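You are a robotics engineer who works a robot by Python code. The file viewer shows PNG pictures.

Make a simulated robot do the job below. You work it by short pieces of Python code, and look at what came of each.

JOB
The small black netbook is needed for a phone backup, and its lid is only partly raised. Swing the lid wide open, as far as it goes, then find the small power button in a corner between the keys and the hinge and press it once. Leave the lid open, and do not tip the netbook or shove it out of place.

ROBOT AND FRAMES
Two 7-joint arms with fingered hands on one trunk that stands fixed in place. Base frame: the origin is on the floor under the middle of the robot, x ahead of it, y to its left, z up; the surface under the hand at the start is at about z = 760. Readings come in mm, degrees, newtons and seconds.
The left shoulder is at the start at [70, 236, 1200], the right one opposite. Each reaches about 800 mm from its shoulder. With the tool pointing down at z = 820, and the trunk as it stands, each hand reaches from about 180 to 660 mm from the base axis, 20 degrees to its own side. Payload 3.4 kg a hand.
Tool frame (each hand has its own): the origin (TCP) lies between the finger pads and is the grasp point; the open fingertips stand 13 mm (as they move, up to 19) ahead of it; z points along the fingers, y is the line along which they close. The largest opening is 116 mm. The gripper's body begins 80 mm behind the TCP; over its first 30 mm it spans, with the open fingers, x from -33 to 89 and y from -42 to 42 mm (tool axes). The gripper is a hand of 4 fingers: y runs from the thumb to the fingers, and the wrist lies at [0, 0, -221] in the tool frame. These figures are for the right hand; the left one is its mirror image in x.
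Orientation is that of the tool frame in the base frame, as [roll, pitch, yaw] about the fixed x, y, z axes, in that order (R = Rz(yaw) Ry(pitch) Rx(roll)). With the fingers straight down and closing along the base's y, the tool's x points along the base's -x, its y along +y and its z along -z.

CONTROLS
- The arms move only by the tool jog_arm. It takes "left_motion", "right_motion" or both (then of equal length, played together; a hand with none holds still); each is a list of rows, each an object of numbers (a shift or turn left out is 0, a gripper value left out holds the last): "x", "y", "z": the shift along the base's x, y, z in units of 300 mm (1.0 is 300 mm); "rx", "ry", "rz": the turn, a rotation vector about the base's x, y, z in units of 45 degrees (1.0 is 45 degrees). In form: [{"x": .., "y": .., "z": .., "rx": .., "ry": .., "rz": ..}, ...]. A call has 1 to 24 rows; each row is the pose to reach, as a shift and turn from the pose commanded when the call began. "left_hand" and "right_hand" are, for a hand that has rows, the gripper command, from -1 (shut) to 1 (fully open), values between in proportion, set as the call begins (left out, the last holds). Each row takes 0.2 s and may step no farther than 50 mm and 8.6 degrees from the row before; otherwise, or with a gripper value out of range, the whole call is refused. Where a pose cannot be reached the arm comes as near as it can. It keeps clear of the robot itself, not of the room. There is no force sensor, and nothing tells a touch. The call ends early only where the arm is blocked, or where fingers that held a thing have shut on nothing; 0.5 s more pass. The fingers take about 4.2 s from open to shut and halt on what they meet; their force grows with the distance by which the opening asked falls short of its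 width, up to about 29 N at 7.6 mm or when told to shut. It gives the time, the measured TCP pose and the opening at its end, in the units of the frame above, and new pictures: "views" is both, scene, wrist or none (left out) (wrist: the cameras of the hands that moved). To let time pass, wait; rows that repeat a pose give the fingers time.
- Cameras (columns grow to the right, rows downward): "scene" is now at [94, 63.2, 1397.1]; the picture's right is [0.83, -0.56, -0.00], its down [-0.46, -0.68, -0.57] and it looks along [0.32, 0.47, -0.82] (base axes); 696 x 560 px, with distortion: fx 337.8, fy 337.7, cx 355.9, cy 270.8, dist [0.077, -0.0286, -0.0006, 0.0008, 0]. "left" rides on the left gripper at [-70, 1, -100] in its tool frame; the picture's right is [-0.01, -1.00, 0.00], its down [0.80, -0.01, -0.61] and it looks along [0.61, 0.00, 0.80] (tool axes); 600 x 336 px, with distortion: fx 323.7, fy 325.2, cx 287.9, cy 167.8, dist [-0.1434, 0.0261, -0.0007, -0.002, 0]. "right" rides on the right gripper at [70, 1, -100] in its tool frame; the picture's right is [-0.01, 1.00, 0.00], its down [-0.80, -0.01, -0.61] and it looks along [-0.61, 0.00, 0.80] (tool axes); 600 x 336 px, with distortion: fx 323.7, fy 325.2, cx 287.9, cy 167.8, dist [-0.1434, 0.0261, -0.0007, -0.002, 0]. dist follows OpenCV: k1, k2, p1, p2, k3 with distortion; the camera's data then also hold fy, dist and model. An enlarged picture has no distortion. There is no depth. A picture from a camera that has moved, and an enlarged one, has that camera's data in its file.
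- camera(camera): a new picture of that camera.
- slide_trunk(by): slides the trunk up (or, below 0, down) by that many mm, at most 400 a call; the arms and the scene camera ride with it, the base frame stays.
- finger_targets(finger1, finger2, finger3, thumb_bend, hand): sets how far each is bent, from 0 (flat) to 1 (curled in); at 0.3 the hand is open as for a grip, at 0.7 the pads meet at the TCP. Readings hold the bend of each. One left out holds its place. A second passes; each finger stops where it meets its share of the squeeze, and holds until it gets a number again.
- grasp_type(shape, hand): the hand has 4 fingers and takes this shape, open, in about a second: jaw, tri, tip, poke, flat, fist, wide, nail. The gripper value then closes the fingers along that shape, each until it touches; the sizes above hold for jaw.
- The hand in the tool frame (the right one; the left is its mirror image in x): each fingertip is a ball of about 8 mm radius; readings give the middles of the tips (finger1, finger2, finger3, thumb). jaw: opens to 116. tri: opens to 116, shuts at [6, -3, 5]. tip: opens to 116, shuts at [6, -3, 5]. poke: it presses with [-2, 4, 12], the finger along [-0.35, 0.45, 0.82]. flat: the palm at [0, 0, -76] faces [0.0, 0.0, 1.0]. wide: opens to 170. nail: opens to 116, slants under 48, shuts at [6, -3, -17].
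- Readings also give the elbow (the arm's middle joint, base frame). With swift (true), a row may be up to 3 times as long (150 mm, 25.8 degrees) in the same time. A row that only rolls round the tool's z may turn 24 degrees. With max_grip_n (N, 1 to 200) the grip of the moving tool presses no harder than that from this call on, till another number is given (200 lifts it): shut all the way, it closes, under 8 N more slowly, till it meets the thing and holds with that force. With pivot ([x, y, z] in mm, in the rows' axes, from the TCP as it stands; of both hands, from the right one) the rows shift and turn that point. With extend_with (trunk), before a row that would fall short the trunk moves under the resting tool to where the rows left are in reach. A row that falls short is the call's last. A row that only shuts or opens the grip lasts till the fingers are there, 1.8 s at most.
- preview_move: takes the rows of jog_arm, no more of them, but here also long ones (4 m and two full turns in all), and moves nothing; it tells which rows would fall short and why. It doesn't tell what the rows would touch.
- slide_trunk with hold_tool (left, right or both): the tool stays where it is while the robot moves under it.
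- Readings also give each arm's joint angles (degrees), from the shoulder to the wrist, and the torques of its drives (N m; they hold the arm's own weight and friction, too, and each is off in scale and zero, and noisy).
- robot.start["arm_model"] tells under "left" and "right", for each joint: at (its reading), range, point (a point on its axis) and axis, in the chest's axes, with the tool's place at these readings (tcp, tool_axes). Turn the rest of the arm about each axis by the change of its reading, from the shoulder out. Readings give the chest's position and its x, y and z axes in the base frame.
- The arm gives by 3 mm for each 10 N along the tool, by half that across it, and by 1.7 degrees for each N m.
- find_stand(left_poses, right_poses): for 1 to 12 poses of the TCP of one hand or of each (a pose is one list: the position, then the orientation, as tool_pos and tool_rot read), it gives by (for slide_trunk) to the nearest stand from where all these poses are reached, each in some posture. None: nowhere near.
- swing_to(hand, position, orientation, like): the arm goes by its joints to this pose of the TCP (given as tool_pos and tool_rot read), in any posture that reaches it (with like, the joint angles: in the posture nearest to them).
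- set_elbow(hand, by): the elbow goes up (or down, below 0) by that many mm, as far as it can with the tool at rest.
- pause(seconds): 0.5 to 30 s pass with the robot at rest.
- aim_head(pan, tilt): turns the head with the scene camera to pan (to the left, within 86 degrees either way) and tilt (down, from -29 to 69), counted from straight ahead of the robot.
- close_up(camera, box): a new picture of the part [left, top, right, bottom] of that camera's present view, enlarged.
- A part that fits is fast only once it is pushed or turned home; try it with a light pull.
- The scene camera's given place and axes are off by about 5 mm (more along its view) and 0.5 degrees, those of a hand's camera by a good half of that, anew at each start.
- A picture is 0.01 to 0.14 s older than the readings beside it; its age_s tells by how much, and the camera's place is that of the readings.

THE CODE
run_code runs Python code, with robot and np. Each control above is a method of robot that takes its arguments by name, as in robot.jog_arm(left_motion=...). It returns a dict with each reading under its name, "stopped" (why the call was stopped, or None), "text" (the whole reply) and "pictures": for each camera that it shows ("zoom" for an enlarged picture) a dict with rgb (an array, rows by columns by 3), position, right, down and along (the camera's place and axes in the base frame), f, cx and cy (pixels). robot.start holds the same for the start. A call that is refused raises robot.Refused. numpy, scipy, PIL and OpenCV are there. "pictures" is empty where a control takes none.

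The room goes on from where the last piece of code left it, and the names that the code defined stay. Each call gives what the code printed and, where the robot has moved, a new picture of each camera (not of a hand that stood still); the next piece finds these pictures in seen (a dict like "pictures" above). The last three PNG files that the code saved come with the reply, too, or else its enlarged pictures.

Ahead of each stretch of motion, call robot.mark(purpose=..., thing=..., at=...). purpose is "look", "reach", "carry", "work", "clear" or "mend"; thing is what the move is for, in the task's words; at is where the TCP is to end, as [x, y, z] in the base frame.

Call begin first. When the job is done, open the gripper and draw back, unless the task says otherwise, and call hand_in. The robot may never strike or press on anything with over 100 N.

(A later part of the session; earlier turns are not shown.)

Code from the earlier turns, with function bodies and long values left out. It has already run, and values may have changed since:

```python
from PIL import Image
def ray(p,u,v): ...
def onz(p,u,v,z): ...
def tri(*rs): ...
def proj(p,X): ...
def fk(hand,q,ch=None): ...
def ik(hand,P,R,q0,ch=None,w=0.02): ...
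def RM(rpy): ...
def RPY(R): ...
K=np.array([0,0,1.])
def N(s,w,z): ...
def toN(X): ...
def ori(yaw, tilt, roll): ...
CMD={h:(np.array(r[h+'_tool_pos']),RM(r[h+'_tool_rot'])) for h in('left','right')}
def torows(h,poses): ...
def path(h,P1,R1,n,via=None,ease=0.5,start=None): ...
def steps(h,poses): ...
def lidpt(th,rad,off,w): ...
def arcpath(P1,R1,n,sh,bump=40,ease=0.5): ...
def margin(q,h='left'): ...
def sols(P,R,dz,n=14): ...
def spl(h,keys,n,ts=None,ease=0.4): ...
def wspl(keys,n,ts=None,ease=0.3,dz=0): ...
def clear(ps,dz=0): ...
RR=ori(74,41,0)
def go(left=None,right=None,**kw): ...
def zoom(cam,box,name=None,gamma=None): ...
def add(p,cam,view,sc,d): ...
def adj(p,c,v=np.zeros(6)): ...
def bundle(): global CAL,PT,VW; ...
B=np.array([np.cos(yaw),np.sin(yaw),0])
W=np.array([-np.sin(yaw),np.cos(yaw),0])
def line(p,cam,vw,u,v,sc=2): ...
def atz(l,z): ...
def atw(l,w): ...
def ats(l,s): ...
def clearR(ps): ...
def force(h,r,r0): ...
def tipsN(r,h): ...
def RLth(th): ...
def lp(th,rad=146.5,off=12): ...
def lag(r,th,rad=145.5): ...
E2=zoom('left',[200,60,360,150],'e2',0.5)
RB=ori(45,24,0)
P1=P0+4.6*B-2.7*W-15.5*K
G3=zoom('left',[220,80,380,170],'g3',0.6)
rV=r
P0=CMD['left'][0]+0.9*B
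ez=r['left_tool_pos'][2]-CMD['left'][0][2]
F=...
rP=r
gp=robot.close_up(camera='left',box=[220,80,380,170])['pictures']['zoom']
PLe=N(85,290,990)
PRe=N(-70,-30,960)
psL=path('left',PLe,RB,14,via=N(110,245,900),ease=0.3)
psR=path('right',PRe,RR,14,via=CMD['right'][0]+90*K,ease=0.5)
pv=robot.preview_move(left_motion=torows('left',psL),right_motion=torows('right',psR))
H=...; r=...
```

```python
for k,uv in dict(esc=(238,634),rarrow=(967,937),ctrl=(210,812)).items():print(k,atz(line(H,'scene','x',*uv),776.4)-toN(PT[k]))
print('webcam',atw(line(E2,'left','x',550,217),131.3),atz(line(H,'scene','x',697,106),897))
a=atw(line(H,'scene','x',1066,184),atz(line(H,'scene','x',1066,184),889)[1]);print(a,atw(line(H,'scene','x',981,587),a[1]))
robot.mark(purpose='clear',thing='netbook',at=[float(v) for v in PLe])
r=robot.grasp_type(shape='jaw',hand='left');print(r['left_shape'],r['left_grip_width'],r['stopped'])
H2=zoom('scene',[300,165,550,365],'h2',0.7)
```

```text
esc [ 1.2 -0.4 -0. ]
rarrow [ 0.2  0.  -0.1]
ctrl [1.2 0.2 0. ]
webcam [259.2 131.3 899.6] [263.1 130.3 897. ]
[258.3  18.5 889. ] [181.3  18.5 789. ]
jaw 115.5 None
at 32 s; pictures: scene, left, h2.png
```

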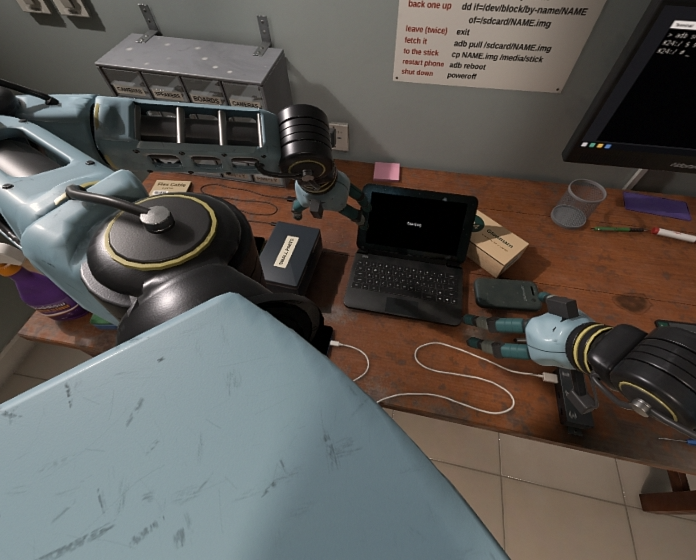

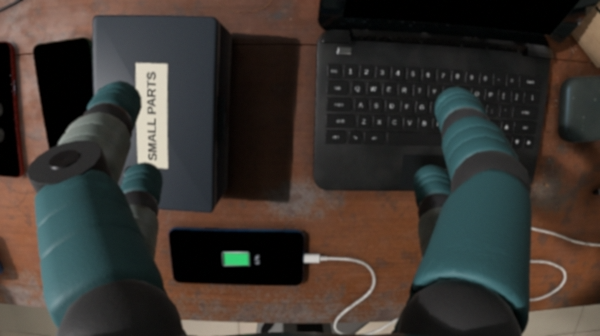

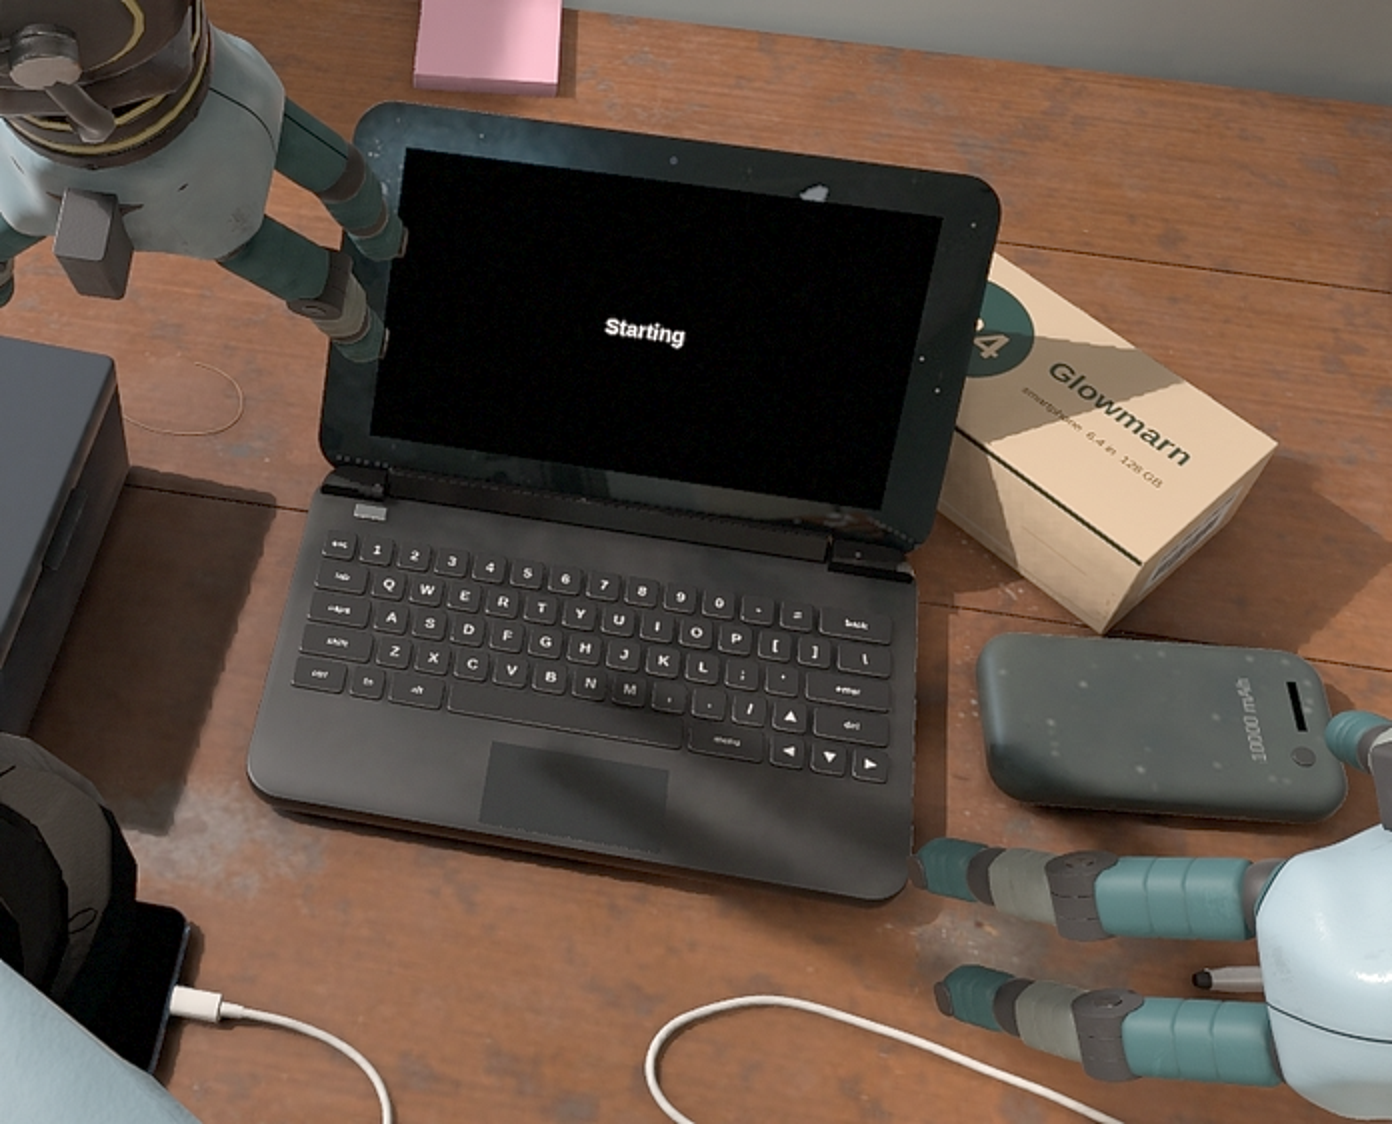

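Request:
hand_in()

```text
Handed in.
```

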